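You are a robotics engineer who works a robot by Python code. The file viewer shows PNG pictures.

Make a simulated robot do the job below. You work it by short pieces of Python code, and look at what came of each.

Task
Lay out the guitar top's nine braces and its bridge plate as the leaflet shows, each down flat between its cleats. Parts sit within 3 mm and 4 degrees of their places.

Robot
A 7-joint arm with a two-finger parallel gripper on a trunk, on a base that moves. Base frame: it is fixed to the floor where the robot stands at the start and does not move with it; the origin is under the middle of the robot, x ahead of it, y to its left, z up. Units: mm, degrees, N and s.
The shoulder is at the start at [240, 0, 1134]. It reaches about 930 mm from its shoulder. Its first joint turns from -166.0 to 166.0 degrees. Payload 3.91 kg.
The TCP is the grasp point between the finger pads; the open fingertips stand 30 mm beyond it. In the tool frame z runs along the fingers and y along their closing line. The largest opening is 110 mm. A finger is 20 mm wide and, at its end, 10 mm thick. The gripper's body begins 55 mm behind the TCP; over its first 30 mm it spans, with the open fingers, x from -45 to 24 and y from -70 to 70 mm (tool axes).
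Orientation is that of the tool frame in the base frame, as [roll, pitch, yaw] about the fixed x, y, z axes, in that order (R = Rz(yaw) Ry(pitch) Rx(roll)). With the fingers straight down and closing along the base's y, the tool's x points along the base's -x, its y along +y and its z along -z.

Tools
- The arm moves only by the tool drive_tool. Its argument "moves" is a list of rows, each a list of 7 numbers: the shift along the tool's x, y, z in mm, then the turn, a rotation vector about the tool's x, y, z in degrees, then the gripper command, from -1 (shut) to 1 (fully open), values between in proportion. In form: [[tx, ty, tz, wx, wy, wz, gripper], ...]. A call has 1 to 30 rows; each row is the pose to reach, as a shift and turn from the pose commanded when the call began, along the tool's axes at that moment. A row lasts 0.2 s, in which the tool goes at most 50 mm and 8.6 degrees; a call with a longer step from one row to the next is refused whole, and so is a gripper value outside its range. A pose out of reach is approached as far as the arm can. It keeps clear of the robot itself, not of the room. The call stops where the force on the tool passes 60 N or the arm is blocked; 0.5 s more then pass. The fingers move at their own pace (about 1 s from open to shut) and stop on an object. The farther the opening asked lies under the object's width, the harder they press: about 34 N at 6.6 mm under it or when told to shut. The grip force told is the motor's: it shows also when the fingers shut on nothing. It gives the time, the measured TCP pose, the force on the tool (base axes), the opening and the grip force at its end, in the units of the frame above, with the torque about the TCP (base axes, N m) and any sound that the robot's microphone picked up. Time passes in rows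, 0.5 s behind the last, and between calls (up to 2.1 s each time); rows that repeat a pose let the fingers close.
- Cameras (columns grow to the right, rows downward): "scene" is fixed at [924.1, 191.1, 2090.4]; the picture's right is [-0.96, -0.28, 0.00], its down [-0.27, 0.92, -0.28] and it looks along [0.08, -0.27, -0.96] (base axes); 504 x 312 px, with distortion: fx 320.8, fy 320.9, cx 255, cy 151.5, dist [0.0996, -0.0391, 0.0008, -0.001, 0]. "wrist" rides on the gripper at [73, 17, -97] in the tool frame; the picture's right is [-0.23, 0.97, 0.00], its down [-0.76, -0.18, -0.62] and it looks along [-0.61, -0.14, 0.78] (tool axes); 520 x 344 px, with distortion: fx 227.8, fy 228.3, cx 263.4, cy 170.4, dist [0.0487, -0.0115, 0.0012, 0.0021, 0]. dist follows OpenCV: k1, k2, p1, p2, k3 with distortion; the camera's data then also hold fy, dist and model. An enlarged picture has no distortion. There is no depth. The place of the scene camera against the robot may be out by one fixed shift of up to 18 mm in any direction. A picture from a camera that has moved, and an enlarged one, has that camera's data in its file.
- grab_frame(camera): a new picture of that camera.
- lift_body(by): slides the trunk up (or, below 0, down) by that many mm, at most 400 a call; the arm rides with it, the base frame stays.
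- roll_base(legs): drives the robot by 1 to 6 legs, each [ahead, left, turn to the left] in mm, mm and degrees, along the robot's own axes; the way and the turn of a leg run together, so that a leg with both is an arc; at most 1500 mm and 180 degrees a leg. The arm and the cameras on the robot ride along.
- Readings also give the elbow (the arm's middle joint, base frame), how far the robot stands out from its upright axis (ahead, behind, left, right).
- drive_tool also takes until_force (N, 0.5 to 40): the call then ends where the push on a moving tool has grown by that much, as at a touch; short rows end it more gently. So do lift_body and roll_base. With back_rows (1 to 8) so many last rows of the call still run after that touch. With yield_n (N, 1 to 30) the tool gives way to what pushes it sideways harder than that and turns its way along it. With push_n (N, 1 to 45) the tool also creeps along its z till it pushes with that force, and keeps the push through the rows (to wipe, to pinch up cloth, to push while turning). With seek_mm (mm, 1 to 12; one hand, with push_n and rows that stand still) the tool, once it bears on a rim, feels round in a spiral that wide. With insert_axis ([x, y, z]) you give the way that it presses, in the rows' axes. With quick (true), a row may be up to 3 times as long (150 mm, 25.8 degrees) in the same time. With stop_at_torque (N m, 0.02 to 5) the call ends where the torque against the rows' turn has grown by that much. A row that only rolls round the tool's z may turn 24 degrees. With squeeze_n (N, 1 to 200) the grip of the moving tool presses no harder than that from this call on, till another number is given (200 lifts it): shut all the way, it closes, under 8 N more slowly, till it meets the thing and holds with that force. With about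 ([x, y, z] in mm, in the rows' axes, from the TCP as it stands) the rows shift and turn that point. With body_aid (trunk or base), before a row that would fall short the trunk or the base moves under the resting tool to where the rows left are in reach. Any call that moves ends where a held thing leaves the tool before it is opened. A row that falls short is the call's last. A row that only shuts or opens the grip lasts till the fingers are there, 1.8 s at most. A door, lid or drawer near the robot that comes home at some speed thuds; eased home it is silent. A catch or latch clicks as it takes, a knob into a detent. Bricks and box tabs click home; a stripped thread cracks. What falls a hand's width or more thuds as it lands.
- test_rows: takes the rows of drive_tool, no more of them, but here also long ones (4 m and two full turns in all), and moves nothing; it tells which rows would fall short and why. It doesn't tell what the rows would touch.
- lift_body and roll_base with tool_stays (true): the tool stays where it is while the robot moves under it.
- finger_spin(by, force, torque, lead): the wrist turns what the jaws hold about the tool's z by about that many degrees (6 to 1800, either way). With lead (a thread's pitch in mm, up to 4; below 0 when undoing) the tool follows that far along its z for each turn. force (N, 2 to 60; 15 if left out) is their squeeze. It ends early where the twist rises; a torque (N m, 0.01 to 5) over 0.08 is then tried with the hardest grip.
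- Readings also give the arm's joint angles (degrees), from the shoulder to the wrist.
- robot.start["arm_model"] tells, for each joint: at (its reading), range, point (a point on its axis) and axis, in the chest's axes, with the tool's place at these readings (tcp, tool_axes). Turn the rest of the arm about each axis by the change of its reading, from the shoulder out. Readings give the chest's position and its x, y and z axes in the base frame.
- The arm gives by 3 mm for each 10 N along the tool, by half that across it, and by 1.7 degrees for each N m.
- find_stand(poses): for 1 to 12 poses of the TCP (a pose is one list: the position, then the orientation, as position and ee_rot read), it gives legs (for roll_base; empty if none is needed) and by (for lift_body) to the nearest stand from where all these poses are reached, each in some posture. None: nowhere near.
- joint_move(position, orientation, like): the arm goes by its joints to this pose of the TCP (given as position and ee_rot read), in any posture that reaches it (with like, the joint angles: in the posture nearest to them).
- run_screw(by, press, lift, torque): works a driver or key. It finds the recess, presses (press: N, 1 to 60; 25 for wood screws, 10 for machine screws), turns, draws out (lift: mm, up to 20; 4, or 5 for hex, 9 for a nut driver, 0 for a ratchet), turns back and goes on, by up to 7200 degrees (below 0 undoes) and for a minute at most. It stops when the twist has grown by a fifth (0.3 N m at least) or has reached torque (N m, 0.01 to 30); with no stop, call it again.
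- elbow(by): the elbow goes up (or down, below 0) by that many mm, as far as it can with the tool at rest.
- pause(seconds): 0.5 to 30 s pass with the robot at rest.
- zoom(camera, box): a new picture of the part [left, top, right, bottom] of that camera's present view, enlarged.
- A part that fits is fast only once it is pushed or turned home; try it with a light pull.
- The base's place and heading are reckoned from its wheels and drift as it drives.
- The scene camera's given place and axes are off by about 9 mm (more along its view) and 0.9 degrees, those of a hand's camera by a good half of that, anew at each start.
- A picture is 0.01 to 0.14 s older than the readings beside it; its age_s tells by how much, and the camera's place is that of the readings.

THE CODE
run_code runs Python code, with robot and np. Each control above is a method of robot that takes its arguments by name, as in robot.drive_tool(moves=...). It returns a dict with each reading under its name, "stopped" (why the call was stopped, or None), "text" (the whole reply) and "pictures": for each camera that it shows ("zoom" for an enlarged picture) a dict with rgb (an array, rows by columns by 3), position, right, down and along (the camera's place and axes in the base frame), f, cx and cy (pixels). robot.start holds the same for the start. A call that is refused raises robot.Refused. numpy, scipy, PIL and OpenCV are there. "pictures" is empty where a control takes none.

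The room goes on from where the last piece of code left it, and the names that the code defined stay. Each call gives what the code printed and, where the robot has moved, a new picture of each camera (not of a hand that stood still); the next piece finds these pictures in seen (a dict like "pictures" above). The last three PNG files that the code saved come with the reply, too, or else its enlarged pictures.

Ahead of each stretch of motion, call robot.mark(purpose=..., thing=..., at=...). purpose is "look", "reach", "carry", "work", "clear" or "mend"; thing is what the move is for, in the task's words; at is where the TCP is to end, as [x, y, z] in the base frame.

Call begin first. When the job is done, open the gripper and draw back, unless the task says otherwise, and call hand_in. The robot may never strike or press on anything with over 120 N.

Request:
begin()

```text
The code runs in /workdir/runs/start0.
t: 0.0
position: [595.9, 217.4, 1095.6]
ee_rot: [-179.9, 0.0, -180.0]
contact_force: [-0.4, 0.1, 0.0]
ft_torque: [-0.03, -0.02, -0.03]
width: 109.7
grasp_force: 0.0
joint angles: [-89.1, 97.4, 68.9, 114.6, 74.0, 105.7, 151.0]
elbow: [277.7, 354.8, 1193.6]
trunk travel left (down, up): [-649.0, 33.0]
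robot x, y, heading: [-0.3, 2.0, -0.1]
stands out: [645.0, 340.0, 423.0, 340.0]
chest position: [139.1, -0.2, 1134.2]
chest axes: [[1.0, 0.0, 0.0], [0.0, 1.0, 0.0], [0.0, 0.0, 1.0]]
at 0 s; pictures: scene, wrist
```

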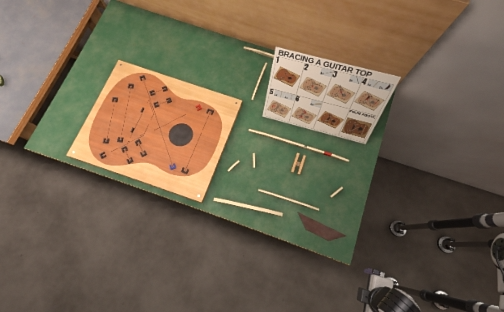

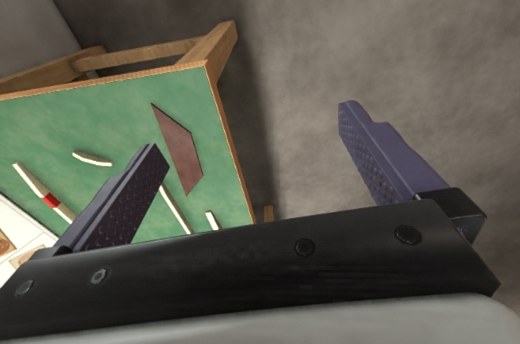

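```python
from PIL import Image
import cv2
print(robot.start.keys())
print({k:v for k,v in robot.start.items() if k not in ('pictures',)})
def save(p,name,scale=1):
    im=Image.fromarray(p['rgb'] if isinstance(p,dict) else p)
    if scale!=1: im=im.resize((int(im.width*scale),int(im.height*scale)),Image.LANCZOS)
    im.save(name)
z=robot.zoom(camera='scene',box=[255,40,410,150])
print({k:v for k,v in z['pictures']['zoom'].items() if k!='rgb'}, z['pictures']['zoom']['rgb'].shape)
save(z['pictures']['zoom'],'leaf.png',2)
z=robot.zoom(camera='scene',box=[60,50,250,210])
save(z['pictures']['zoom'],'top.png',2)
z=robot.zoom(camera='scene',box=[200,110,370,260])
save(z['pictures']['zoom'],'parts.png',2)
```

```text
dict_keys(['stopped', 'text', 't', 'position', 'ee_rot', 'contact_force', 'ft_torque', 'width', 'grasp_force', 'joint angles', 'elbow', 'trunk travel left (down, up)', 'robot x, y, heading', 'stands out', 'chest position', 'chest axes', 'pictures', 'arm_model'])
{'stopped': None, 'text': 't: 0.0\nposition: [595.9, 217.4, 1095.6]\nee_rot: [-179.9, 0.0, -180.0]\ncontact_force: [-0.4, 0.1, 0.0]\nft_torque: [-0.03, -0.02, -0.03]\nwidth: 109.7\ngrasp_force: 0.0\njoint angles: [-89.1, 97.4, 68.9, 114.6, 74.0, 105.7, 151.0]\nelbow: [277.7, 354.8, 1193.6]\ntrunk travel left (down, up): [-649.0, 33.0]\nrobot x, y, heading: [-0.3, 2.0, -0.1]\nstands out: [645.0, 340.0, 423.0, 340.0]\nchest position: [139.1, -0.2, 1134.2]\nchest axes: [[1.0, 0.0, 0.0], [0.0, 1.0, 0.0], [0.0, 0.0, 1.0]]', 't': 0.0, 'position': [595.9, 217.4, 1095.6], 'ee_rot': [-179.9, 0.0, -180.0], 'contact_force': [-0.4, 0.1, 0.0], 'ft_torque': [-0.03, -0.02, -0.03], 'width': 109.7, 'grasp_force': 0.0, 'joint angles': [-89.1, 97.4, 68.9, 114.6, 74.0, 105.7, 151.0], 'elbow': [277.7, 354.8, 1193.6], 'trunk travel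 left (down, up)': [-649.0, 33.0], 'robot x, y, heading': [-0.3, 2.0, -0.1], 'stands out': [645.0, 340.0, 423.0, 340.0], 'chest position': [139.1, -0.2, 1134.2], 'chest axes': [[1.0, 0.0, 0.0], [0.0, 1.0, 0.0], [0.0, 0.0, 1.0]], 'arm_model': {'at': [-89.14, 97.42, 68.93, 114.58, 73.98, 105.68, 150.96], 'range': [[-164.0, 164.0], [-66.0, 124.0], [-147.0, 147.0], [2.0, 147.0], [-164.0, 164.0], [-115.0, 115.0], [-172.0, 172.0]], 'point': [[100.0, 0.0, 100.0], [100.0, 0.0, 0.0], [101.6, 107.1, 14.0], [138.2, 354.8, 59.1], [249.4, 331.9, 99.6], [455.4, 217.5, 165.8], [455.4, 217.5, 95.8]], 'axis': [[0.0, 0.0, -1.0], [0.9999, -0.015, 0.0], [0.0149, 0.9915, 0.1292], [0.3612, 0.1152, -0.9253], [0.8417, -0.4674, 0.2704], [0.4854, 0.8743, 0.0], [0.0001, 0.0, -1.0]], 'slides': [False, False, False, False, False, False, False], 'tcp': [455.4, 217.5, -39.2], 'tool_axes': [[-1.0, 0.0, -0.0001], [0.0, 1.0, 0.0], [0.0001, 0.0, -1.0]]}}
{'position': array([ 924.1,  191.1, 2090.4]), 'right': array([-0.9601, -0.2798,  0.    ]), 'down': array([-0.2688,  0.9222, -0.2782]), 'along': array([ 0.0778, -0.2671, -0.9605]), 'f': 921.6, 'cx': 33.4, 'cy': 316.9, 'age_s': 0.045} (313, 504, 3)
at 0 s; pictures: leaf.png, top.png, parts.png
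```

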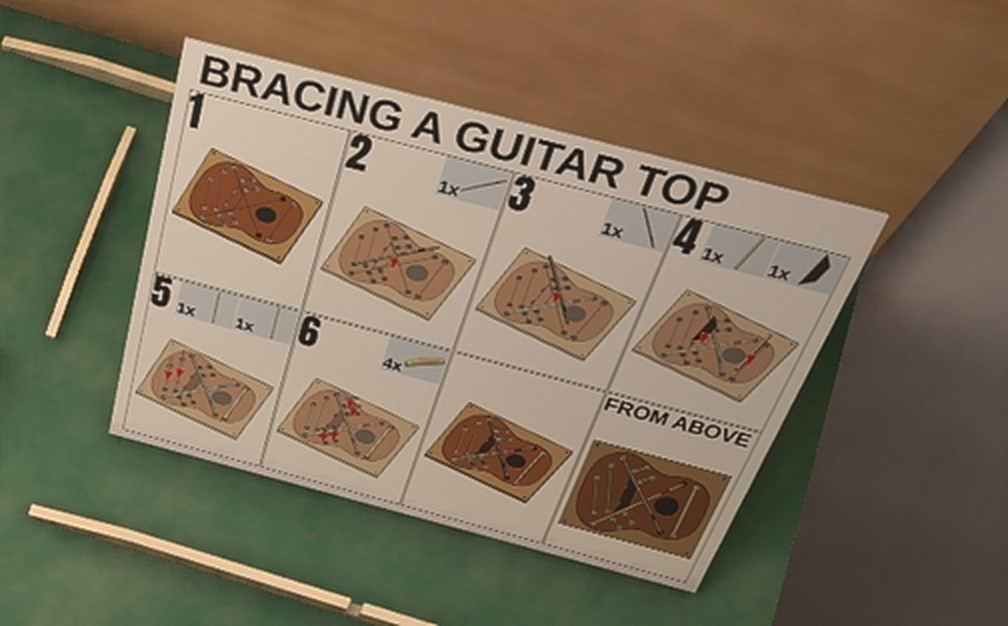

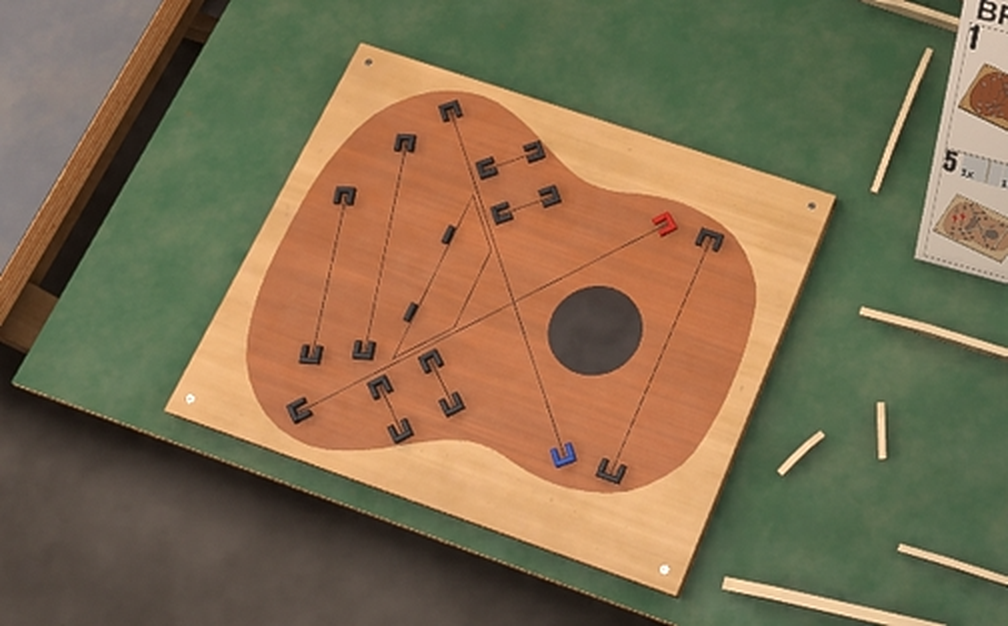

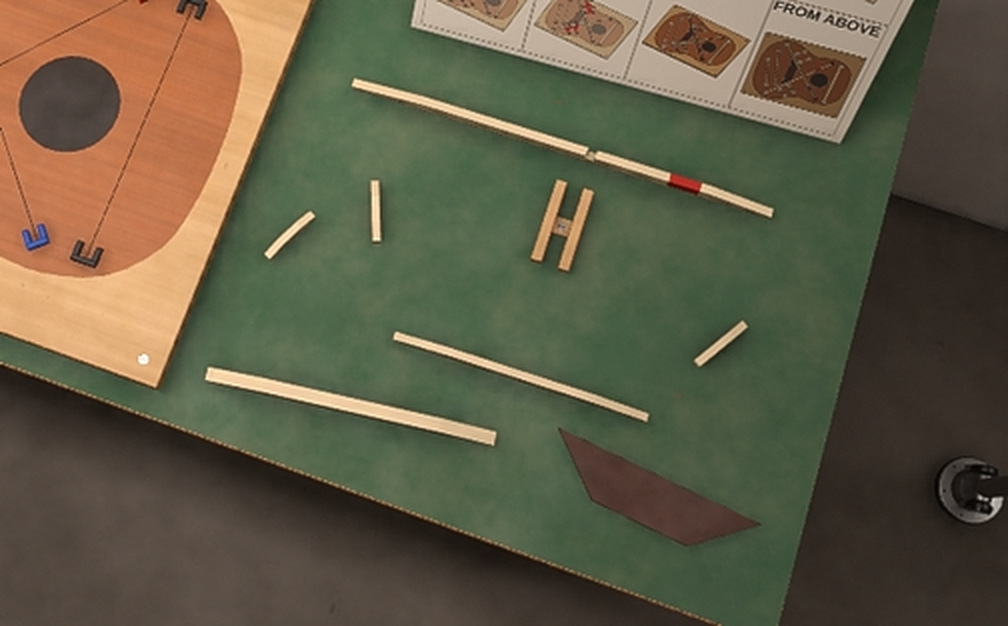

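```python
def zm(box,name,cam='scene',scale=2):
    z=robot.zoom(camera=cam,box=box)['pictures']['zoom']
    save(z,name,scale); return z
zm([270,50,345,97],'a.png');zm([325,62,405,112],'b.png');zm([260,85,340,135],'c.png')
```

```text
at 0 s; pictures: a.png, b.png, c.png
```

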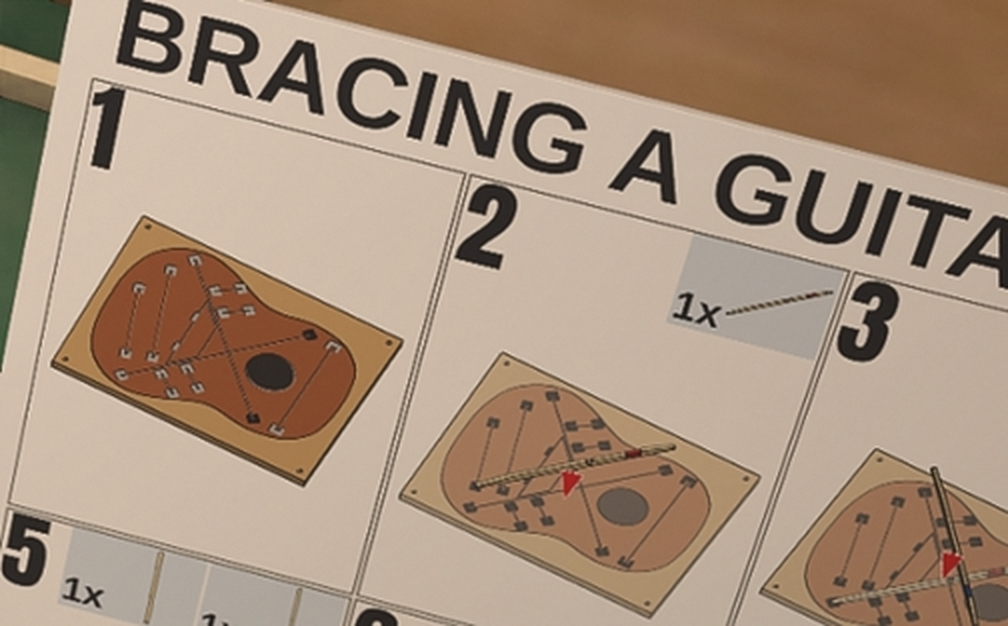

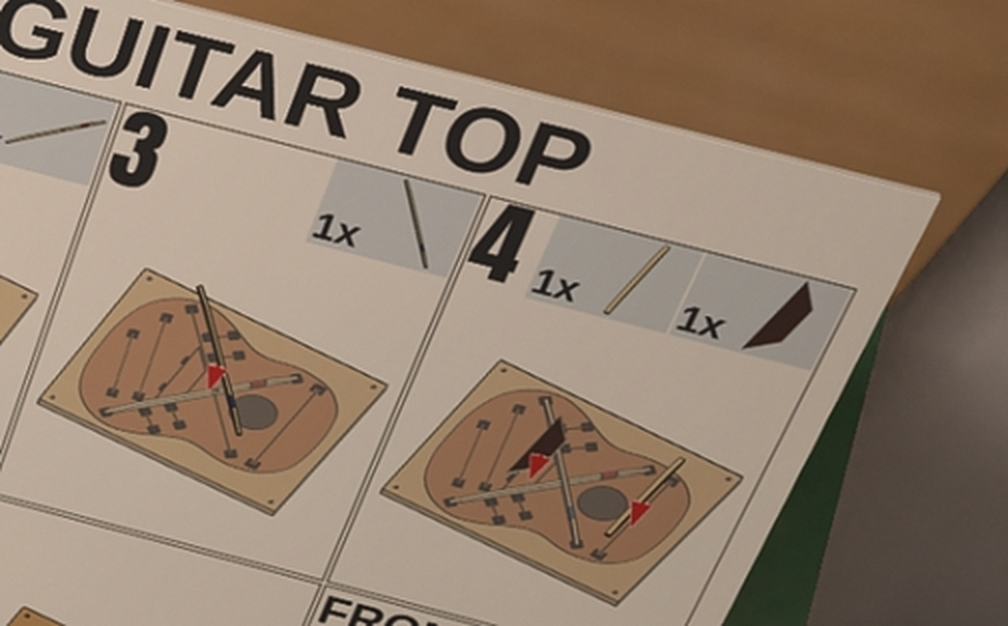

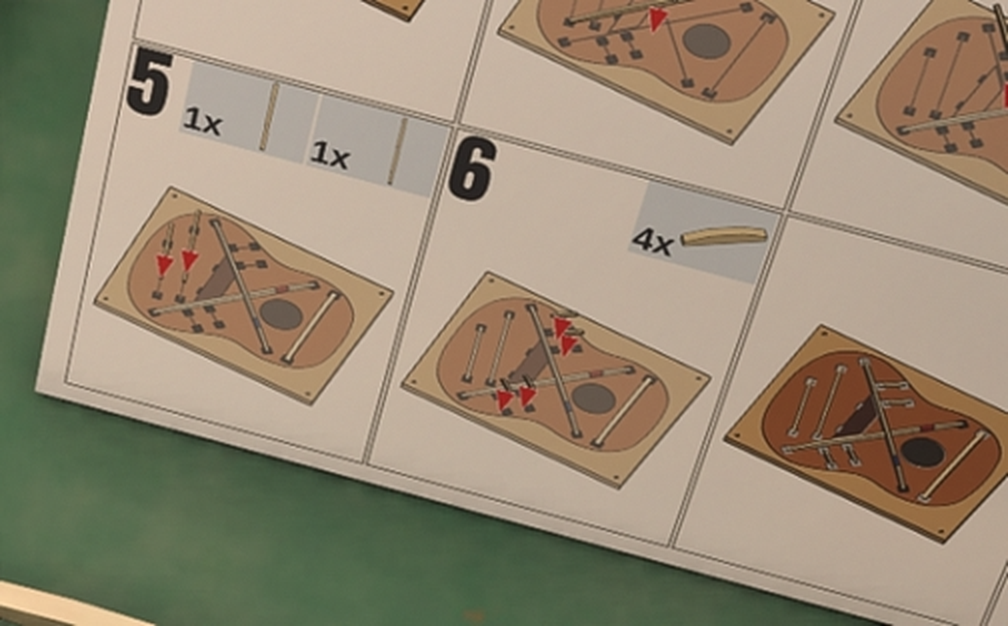

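```python
zm([315,100,385,145],'a.png');zm([225,30,305,105],'b.png');zm([270,135,340,180],'c.png')
```

```text
at 0 s; pictures: a.png, b.png, c.png
```

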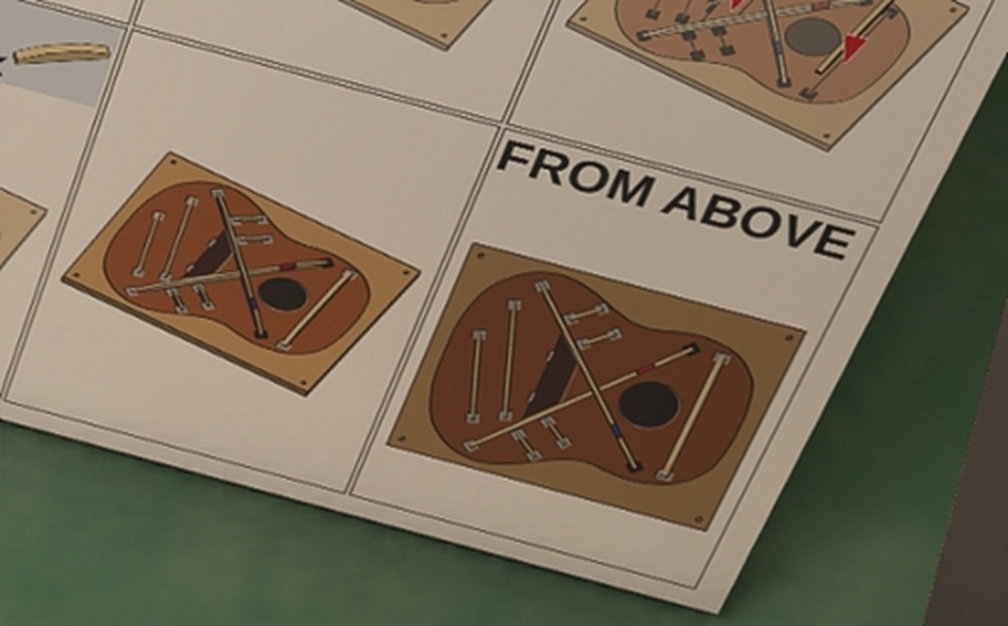

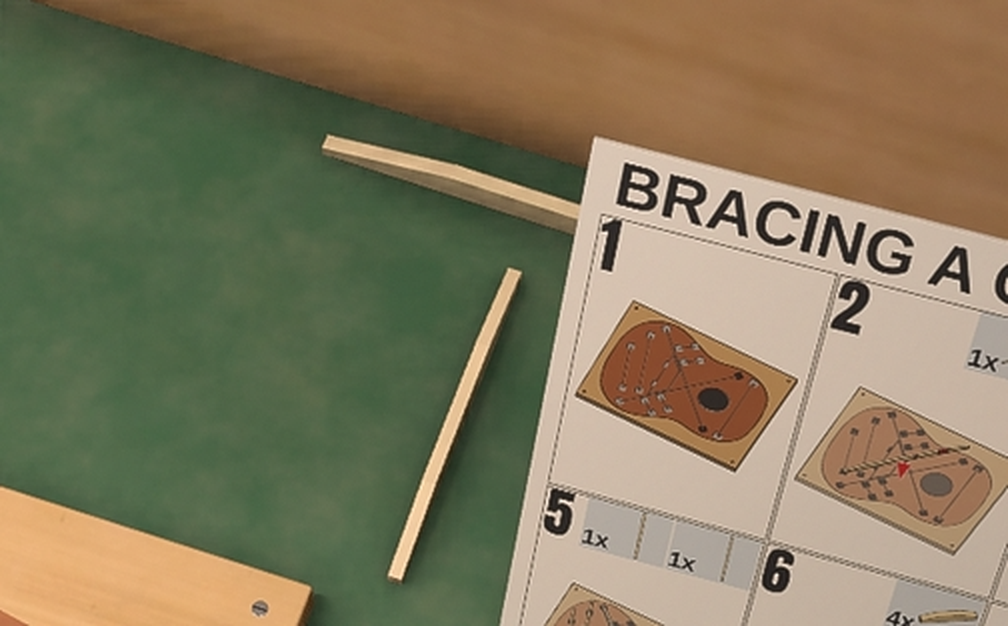

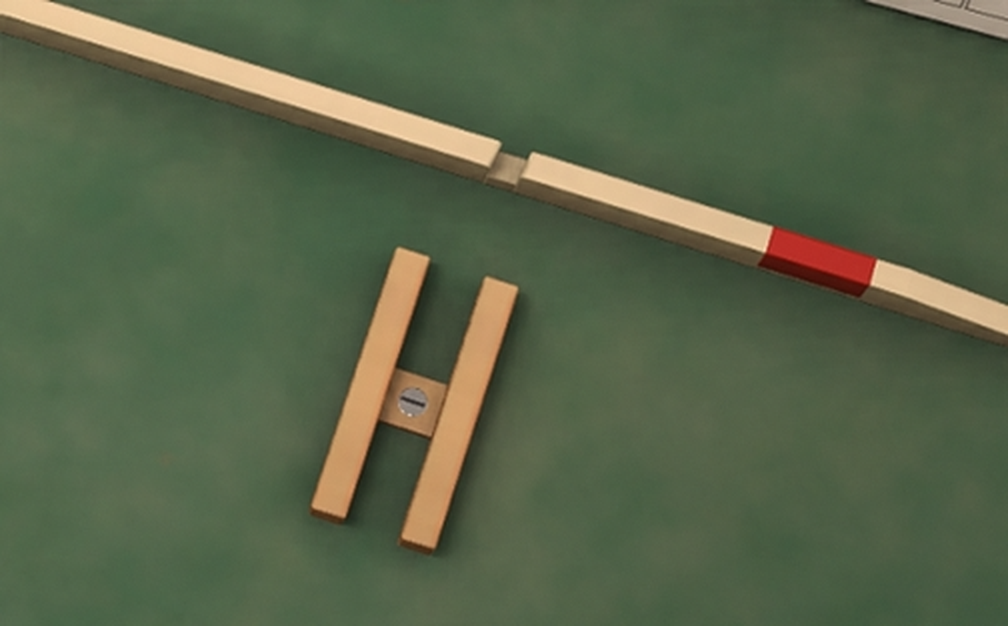

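```python
w=robot.grab_frame(camera='wrist')['pictures']['wrist']
print({k:v for k,v in w.items() if k!='rgb'})
s=robot.grab_frame(camera='scene')['pictures']['scene']
print({k:v for k,v in s.items() if k!='rgb'})
W0=zm([100,40,260,200],'a.png','wrist')
print({k:v for k,v in W0.items() if k!='rgb'},W0['rgb'].shape)
S0=zm([290,200,374,270],'b.png')
print({k:v for k,v in S0.items() if k!='rgb'},S0['rgb'].shape)
W1=zm([0,130,180,270],'c.png','wrist')
```

```text
{'position': array([ 523.1,  235.9, 1192.6]), 'right': array([2.278e-01, 9.737e-01, 4.000e-04]), 'down': array([ 0.7606, -0.1782,  0.6244]), 'along': array([ 0.6079, -0.1419, -0.7812]), 'f': 227.8, 'cx': 263.4, 'cy': 170.4, 'fy': 228.3, 'dist': array([ 0.0487, -0.0115,  0.0012,  0.0021,  0.    ]), 'model': 'radial', 'age_s': 0.04}
{'position': array([ 924.1,  191.1, 2090.4]), 'right': array([-0.9601, -0.2798,  0.    ]), 'down': array([-0.2688,  0.9222, -0.2782]), 'along': array([ 0.0778, -0.2671, -0.9605]), 'f': 320.8, 'cx': 255.0, 'cy': 151.5, 'fy': 320.9, 'dist': array([ 0.0996, -0.0391,  0.0008, -0.001 ,  0.    ]), 'model': 'radial', 'age_s': 0.045}
{'position': array([ 523.1,  235.9, 1192.6]), 'right': array([2.278e-01, 9.737e-01, 4.000e-04]), 'down': array([ 0.7606, -0.1782,  0.6244]), 'along': array([ 0.6079, -0.1419, -0.7812]), 'f': 499.9, 'cx': 439.8, 'cy': 281.9, 'age_s': 0.04} (347, 520, 3)
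{'position': array([ 924.1,  191.1, 2090.4]), 'right': array([-0.9601, -0.2798,  0.    ]), 'down': array([-0.2688,  0.9222, -0.2782]), 'along': array([ 0.0778, -0.2671, -0.9605]), 'f': 1452.3, 'cx': -92.1, 'cy': -216.3, 'age_s': 0.045} (313, 504, 3)
at 0 s; pictures: a.png, b.png, c.png
```

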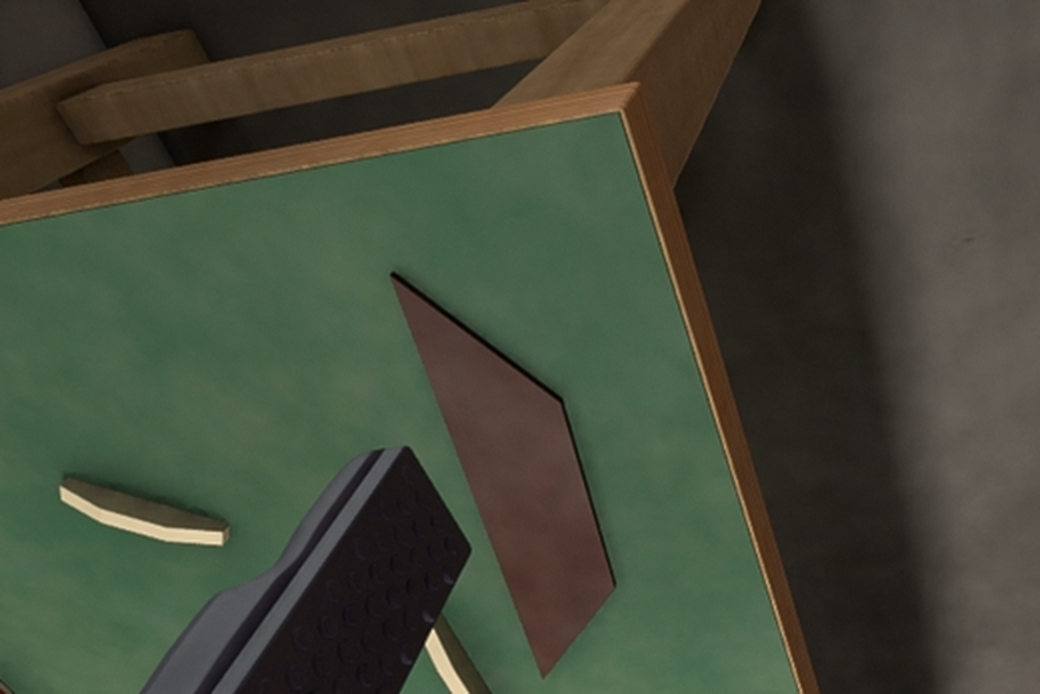

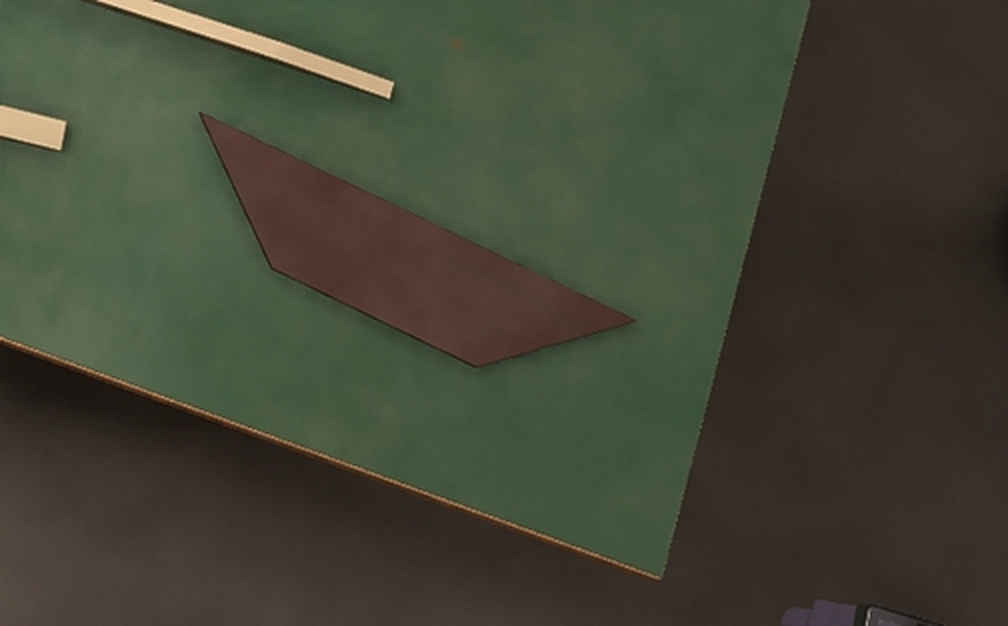

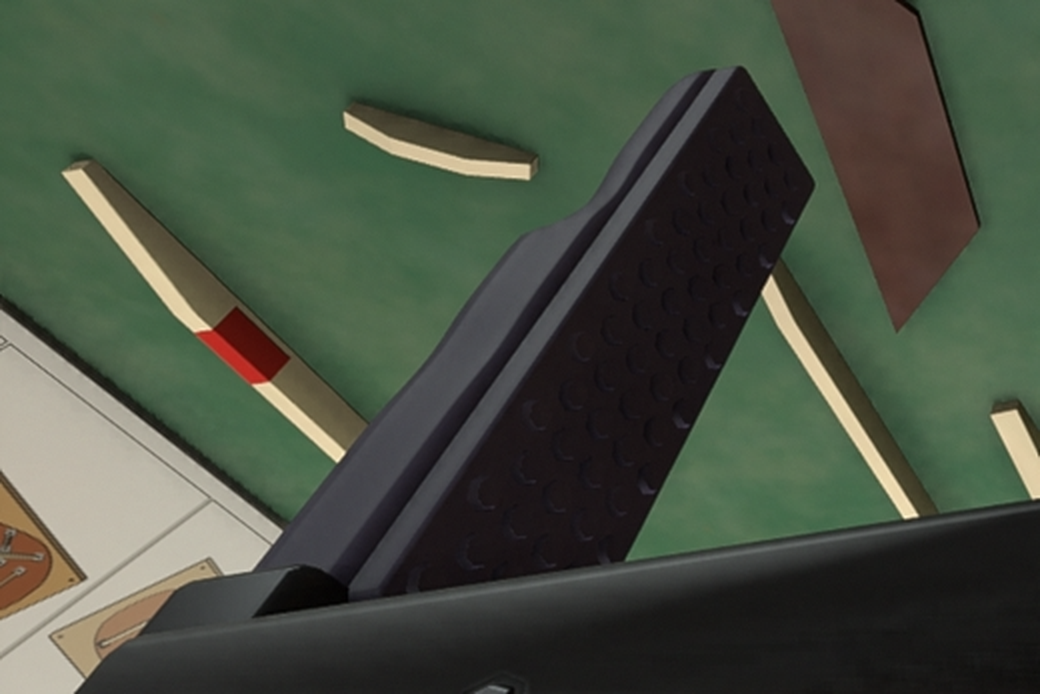

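```python
from scipy.spatial.transform import Rotation as Rot
np.set_printoptions(precision=1,suppress=True,linewidth=160)
def camR(p): return np.array([p['right'],p['down'],p['along']]).T
def ray(p,uv,scale=1):
    u,v=(np.array(uv,float)+0.5)/scale-0.5
    x=(u-p['cx'])/p['f']; y=(v-p['cy'])/p.get('fy',p['f'])
    if 'dist' in p:
        x,y=cv2.undistortPoints(np.array([[[x,y]]]),np.eye(3),np.array(p['dist']))[0,0]
    d=camR(p)@np.array([x,y,1.]); return np.array(p['position'],float),d/np.linalg.norm(d)
def onz(p,uv,z,scale=1):
    o,d=ray(p,uv,scale); return o+d*(z-o[2])/d[2]
def tri(rays):
    A=np.zeros((3,3));b=np.zeros(3)
    for o,d in rays:
        M=np.eye(3)-np.outer(d,d);A+=M;b+=M@o
    X=np.linalg.solve(A,b)
    return X,[float(np.linalg.norm(np.cross(X-o,d))) for o,d in rays]
def proj(p,X):
    X=np.atleast_2d(X).astype(float); c=(X-p['position'])@camR(p)
    x=c[:,0]/c[:,2];y=c[:,1]/c[:,2]
    if 'dist' in p:
        k1,k2,p1,p2,k3=p['dist'];r2=x*x+y*y;k=1+k1*r2+k2*r2*r2+k3*r2**3
        x,y=x*k+2*p1*x*y+p2*(r2+2*x*x),y*k+p1*(r2+2*y*y)+2*p2*x*y
    return np.c_[x*p['f']+p['cx'],y*p.get('fy',p['f'])+p['cy']]
for a,b in [((391,275),(635,320)),((561,404),(478,366)),((614,587),(272,268)),((543,678),(200,112)),((620,112),(661,575))]:
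    print(tri([ray(W0,a,2),ray(S0,b,2)]))
```

```text
(array([614.2,  61.7, 887.9]), [6.1060025768447925, 6.106002576844868])
(array([670.4,  94.8, 885.1]), [7.370026155272554, 7.370026155272579])
(array([757.6,  78.4, 878.2]), [8.949150974395577, 8.949150974395582])
(array([800.6,  26.2, 876.9]), [8.59292302683039, 8.592923026830416])
(array([585. , 152.2, 887.7]), [7.186354418158935, 7.186354418158787])
at 0 s; pictures: none, as the robot has not moved
```

```python
def scene_tiles():
    T=[]
    for y0 in range(0,270,42):
        for x0 in range(20,420,72):
            T.append(robot.zoom(camera='scene',box=[x0,y0,x0+84,y0+52])['pictures']['zoom'])
    return T
def ortho(tiles,z,x0,x1,y0,y1,res=1.0):
    # picture: x to the right, y up
    xs=np.arange(x0,x1,res);ys=np.arange(y1,y0,-res)
    X,Y=np.meshgrid(xs,ys);P=np.c_[X.ravel(),Y.ravel(),np.full(X.size,z)]
    acc=np.zeros(X.shape+(3,));W=np.zeros(X.shape)
    for t in tiles:
        uv=proj(t,P).astype(np.float32);u=uv[:,0].reshape(X.shape);v=uv[:,1].reshape(X.shape)
        h,w=t['rgb'].shape[:2]
        front=(((P-t['position'])@t['along'])>20).reshape(X.shape)
        m=np.clip(np.minimum(np.minimum(u,w-1-u),np.minimum(v,h-1-v)),0,20)*front
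        if m.max()<=0: continue
        acc+=cv2.remap(t['rgb'],u,v,cv2.INTER_CUBIC)*m[...,None];W+=m
    return (acc/np.maximum(W,1e-6)[...,None]).clip(0,255).astype(np.uint8)
def grid(im,x0,y1,res,step=100):
    im=im.copy();h,w=im.shape[:2]
    for x in range(int(np.ceil(x0/step))*step,int(x0+w*res),step):
        c=int((x-x0)/res);cv2.line(im,(c,0),(c,8),(255,255,0),1);cv2.putText(im,str(x),(c+2,20),0,0.4,(255,255,0),1)
        for y in range(int(y1//step)*step,int(y1-h*res),-step):
            cv2.drawMarker(im,(c,int((y1-y)/res)),(0,255,255),cv2.MARKER_CROSS,6,1)
    for y in range(int(y1//step)*step,int(y1-h*res),-step):
        r=int((y1-y)/res);cv2.putText(im,str(y),(2,r+4),0,0.4,(255,255,0),1)
    return im
T0=scene_tiles()
im=ortho(T0,880,500,2000,-750,300,1.0)
save(grid(im,500,300,1.0),'map.png')
```

```text
at 0 s; pictures: map.png
```

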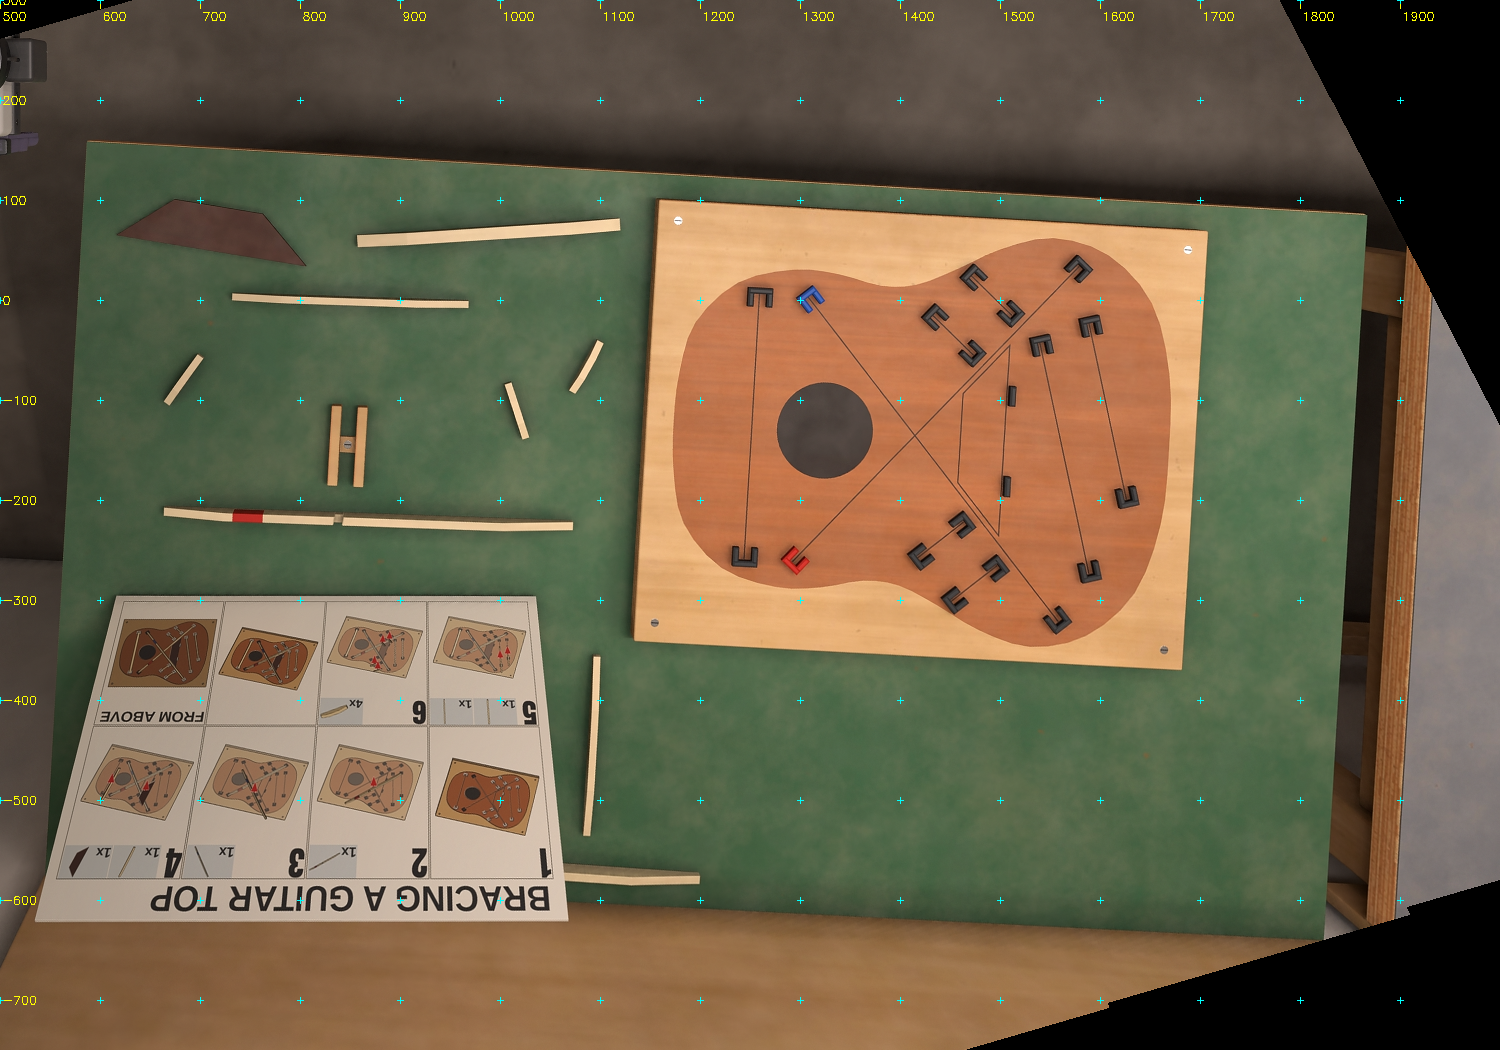

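```python
zm([340,190,504,312],'a.png');zm([0,0,200,180],'b.png');save(s,'c.png',3)
print(robot.find_stand(poses=[[1130,-575,910,180,0,90]]))
```

```text
{'stopped': None, 'text': 'legs: None\nby: None', 'legs': None, 'by': None, 'pictures': {}}
at 0 s; pictures: scene, wrist, a.png, b.png, c.png
```

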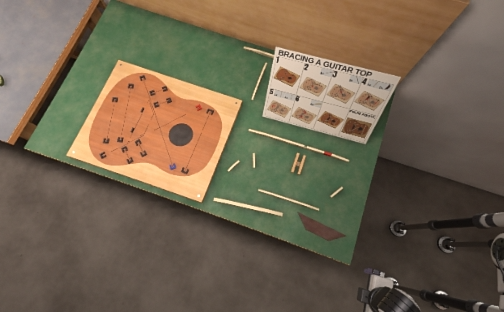

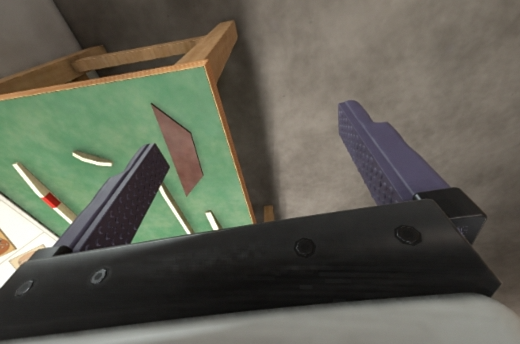

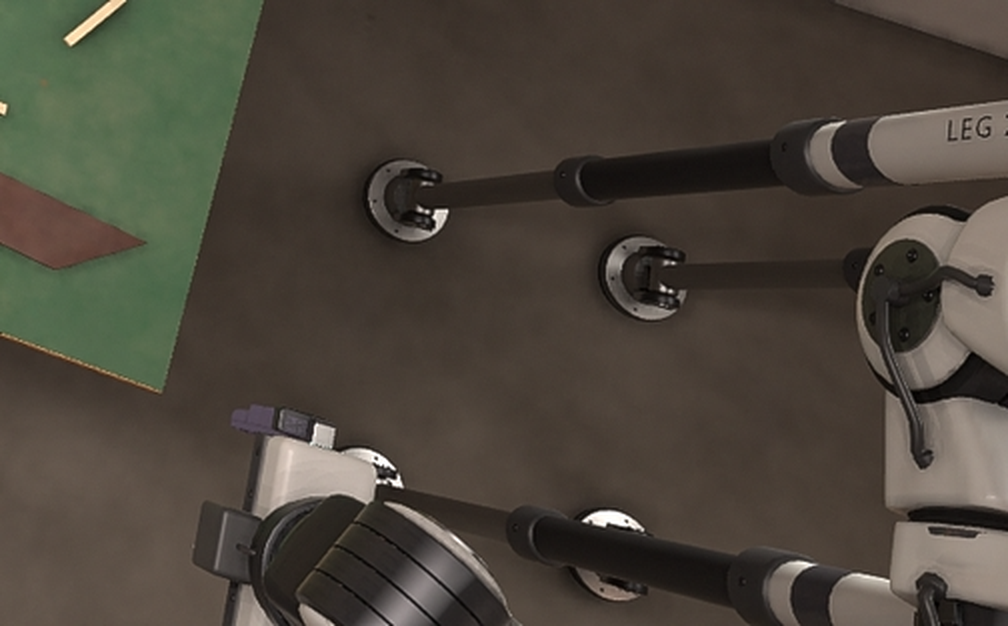

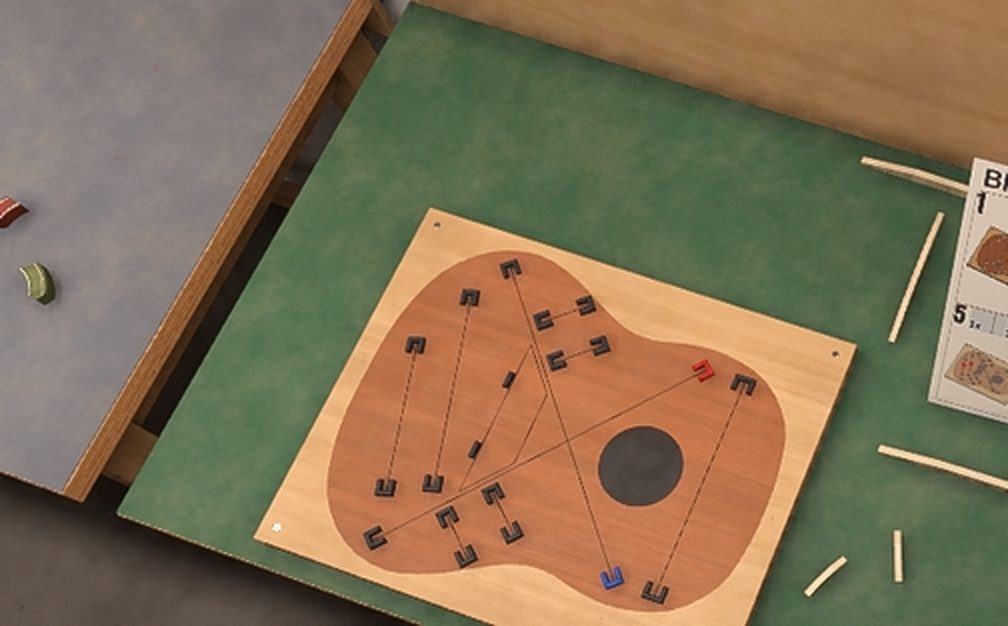

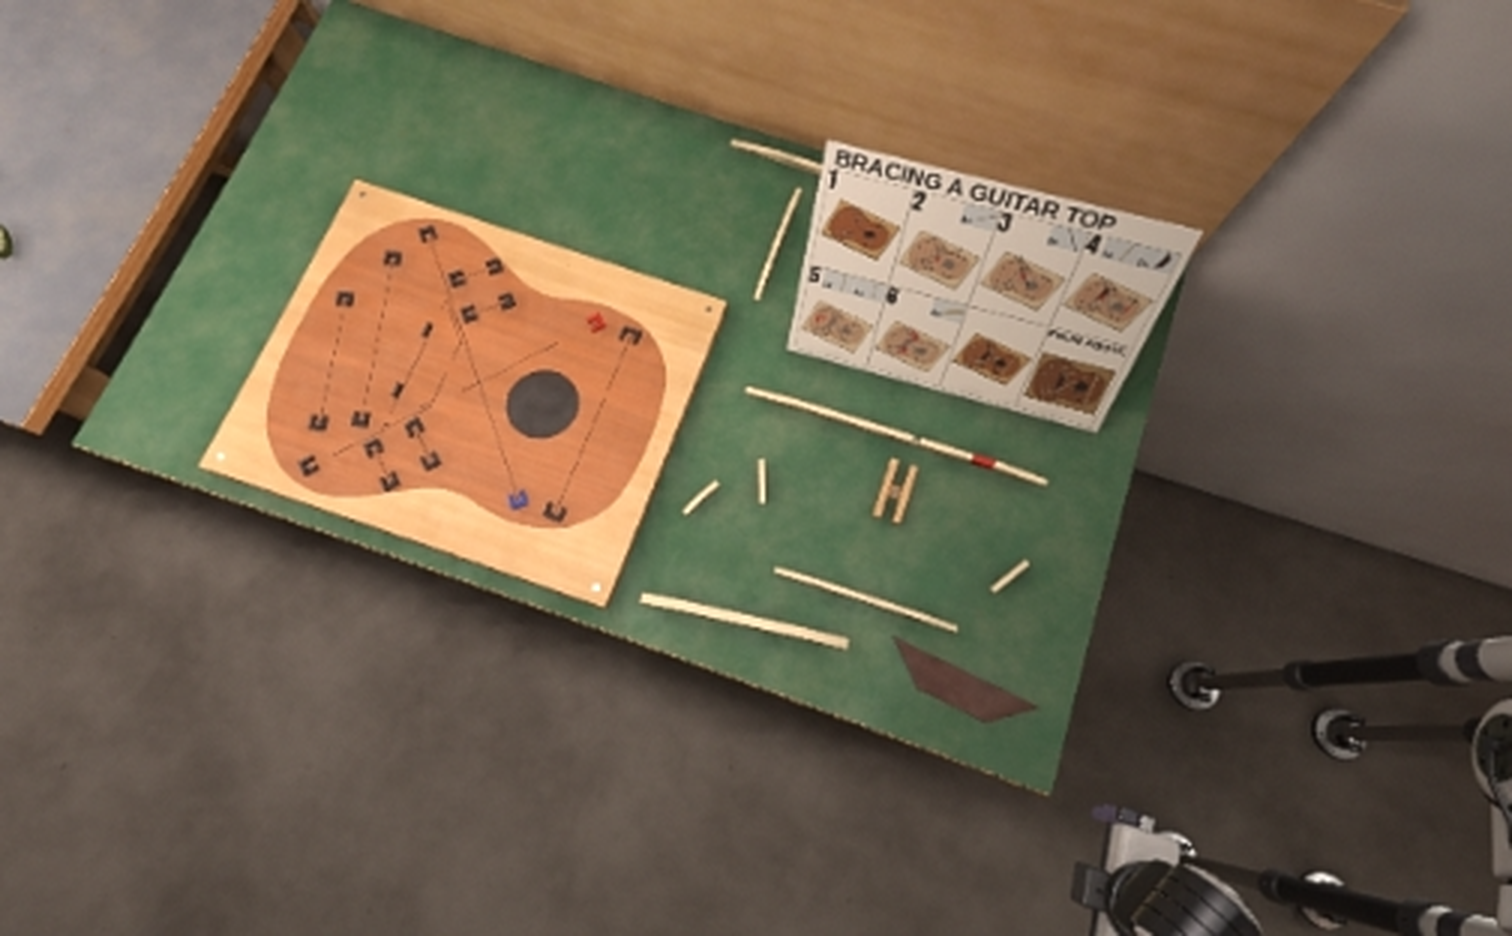

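```python
for uv in [(397.5,228),(446,244),(391,283),(441,298)]:
    print(onz(s,uv,20))
print('wall floor', onz(s,(1137/3,468/3),0), onz(s,(503,585/3),0))
# back panel
print(onz(s,(350/3,0),880),onz(s,(820/3,145/3),880),onz(s,(1190/3,268/3),880))
for uv in [(1408/3,8/3),(1215/3,235/3)]:
    o,d=ray(s,uv); 
    for y in (-575,-600): print(o+d*(y-o[1])/d[1])
print(robot.find_stand(poses=[[850,-220,910,180,0,180]]))
print(robot.find_stand(poses=[[1050,0,910,180,0,180]]))
print(robot.start['arm_model'])
```

```text
[ 111.1 -159.8   20. ]
[-174. -151.   20.]
[102.  161.6  20. ]
[-177.4  155.3   20. ]
wall floor [ 290.3 -592.     0. ] [-480.1 -554.     0. ]
[1797.7 -640.2  880. ] [1075.4 -609.6  880. ] [ 541.  -560.9  880. ]
[ 550.5 -575.  1341.8]
[ 538.3 -600.  1317.4]
[ 539.6 -575.   945.5]
[ 527.1 -600.   908.1]
{'stopped': None, 'text': 'legs: [[75.0, 0.0, 0.0]]\nby: 0.0', 'legs': [[75.0, 0.0, 0.0]], 'by': 0.0, 'pictures': {}}
{'stopped': None, 'text': 'legs: [[225.0, 0.0, 0.0]]\nby: 0.0', 'legs': [[225.0, 0.0, 0.0]], 'by': 0.0, 'pictures': {}}
{'at': [-89.14, 97.42, 68.93, 114.58, 73.98, 105.68, 150.96], 'range': [[-164.0, 164.0], [-66.0, 124.0], [-147.0, 147.0], [2.0, 147.0], [-164.0, 164.0], [-115.0, 115.0], [-172.0, 172.0]], 'point': [[100.0, 0.0, 100.0], [100.0, 0.0, 0.0], [101.6, 107.1, 14.0], [138.2, 354.8, 59.1], [249.4, 331.9, 99.6], [455.4, 217.5, 165.8], [455.4, 217.5, 95.8]], 'axis': [[0.0, 0.0, -1.0], [0.9999, -0.015, 0.0], [0.0149, 0.9915, 0.1292], [0.3612, 0.1152, -0.9253], [0.8417, -0.4674, 0.2704], [0.4854, 0.8743, 0.0], [0.0001, 0.0, -1.0]], 'slides': [False, False, False, False, False, False, False], 'tcp': [455.4, 217.5, -39.2], 'tool_axes': [[-1.0, 0.0, -0.0001], [0.0, 1.0, 0.0], [0.0001, 0.0, -1.0]]}
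at 0 s; pictures: scene, wrist
```

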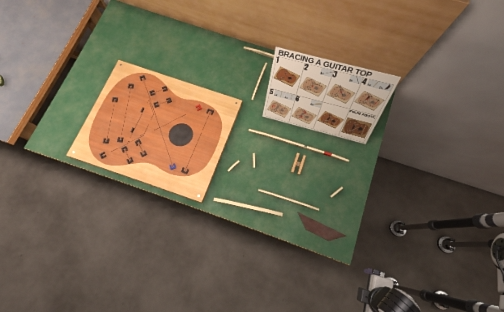

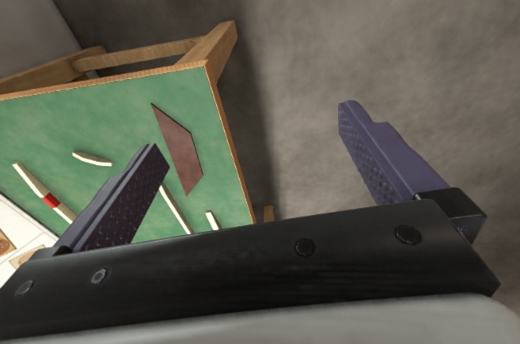

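```python
def zat(X,name,half=42,cam='scene',scale=2):
    p=robot.grab_frame(camera=cam)['pictures'][cam]
    u,v=proj(p,X)[0];h,w=p['rgb'].shape[:2];hv=half*h/w
    u=np.clip(u,half,w-half);v=np.clip(v,hv,h-hv)
    return zm([float(u-half),float(v-hv),float(u+half),float(v+hv)],name,cam,scale)
z=zat([1280,-255,880],'a.png',21);print(z['f'],z['rgb'].shape)
z=zat([1480,-20,880],'b.png',30);print(z['f'],z['rgb'].shape)
z=zat([1285,0,880],'c.png',21)
```

```text
3860.9 (313, 504, 3)
2726.4 (313, 504, 3)
at 0 s; pictures: a.png, b.png, c.png
```

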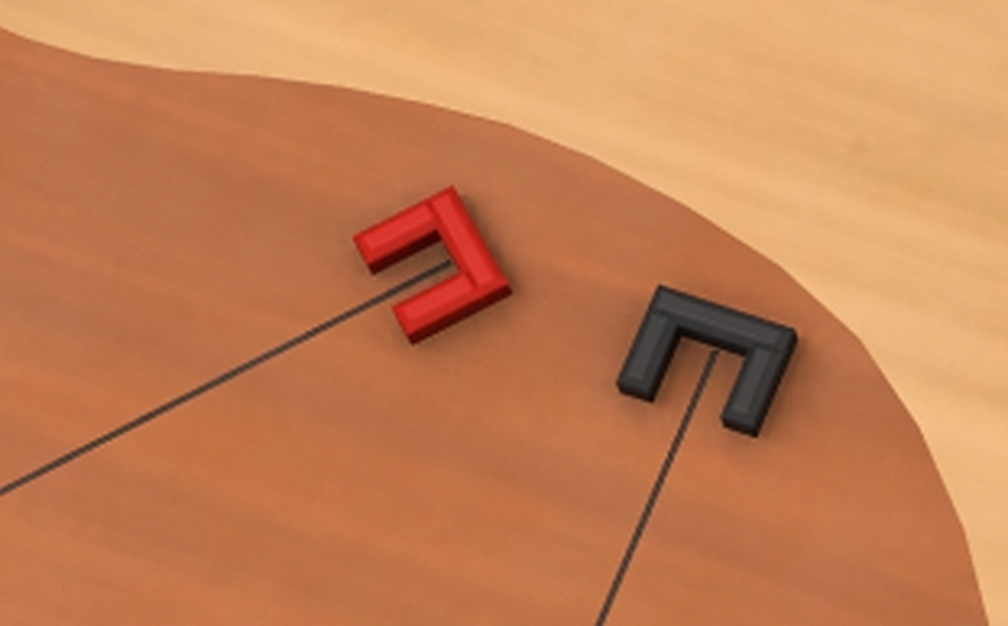

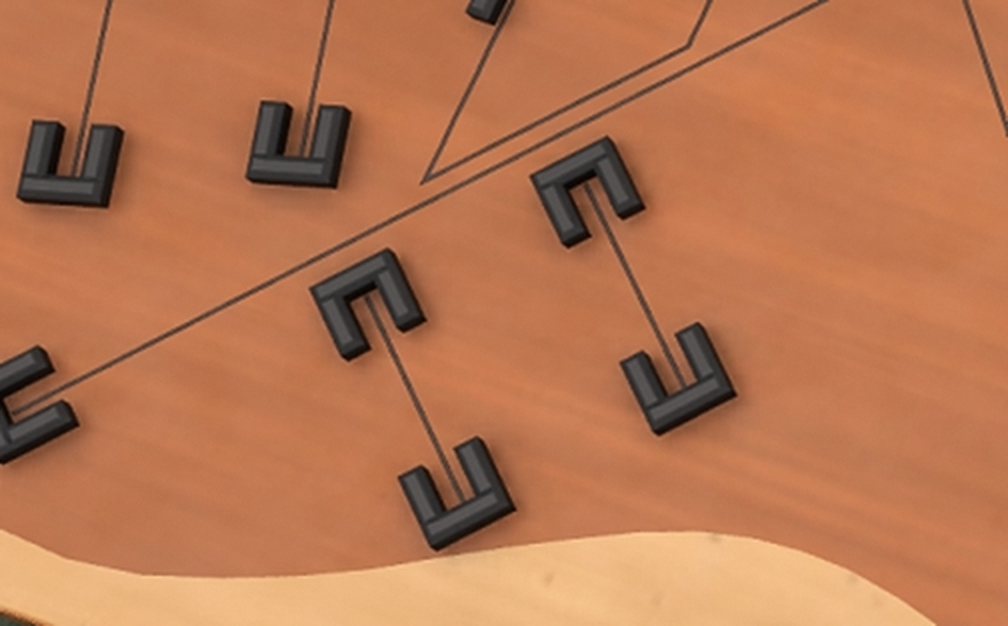

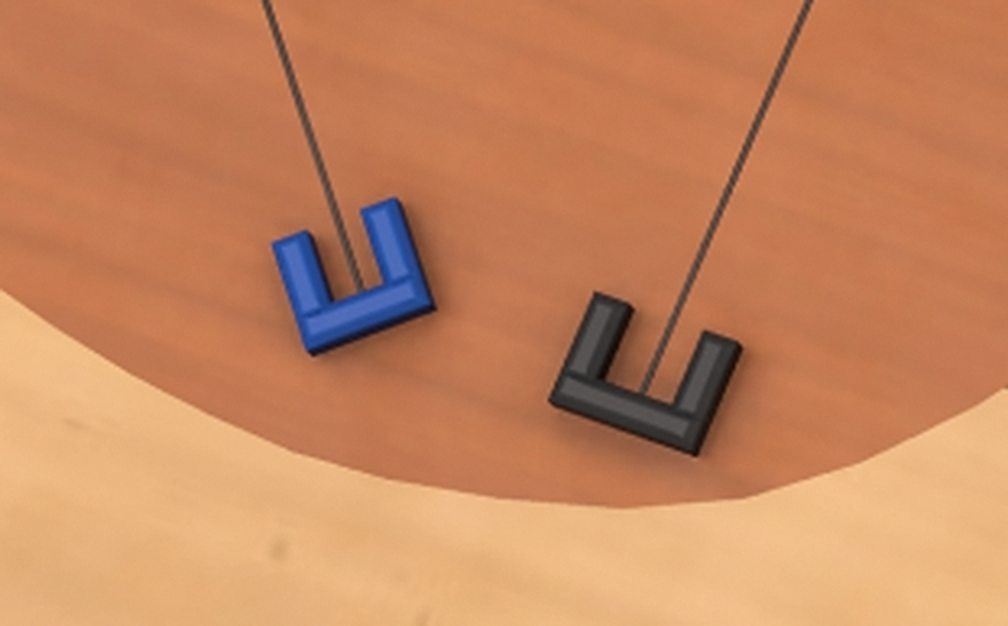

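```python
T1=[]
for y0 in range(40,260,24):
    for x0 in range(56,360,40):
        T1.append(robot.zoom(camera='scene',box=[x0,y0,x0+50,y0+31])['pictures']['zoom'])
print(len(T1))
im=ortho([w],0,0,2500,-500,2000,2.5)
save(grid(im,0,2000,2.5,250),'a.png')
im=ortho(T1,895,1120,1720,-380,120,0.4)
save(grid(im,1120,120,0.4,50),'b.png')
im=ortho(T1,885,600,1160,-260,120,0.4)
save(grid(im,600,120,0.4,50),'c.png')
```

```text
80
at 0 s; pictures: a.png, b.png, c.png
```

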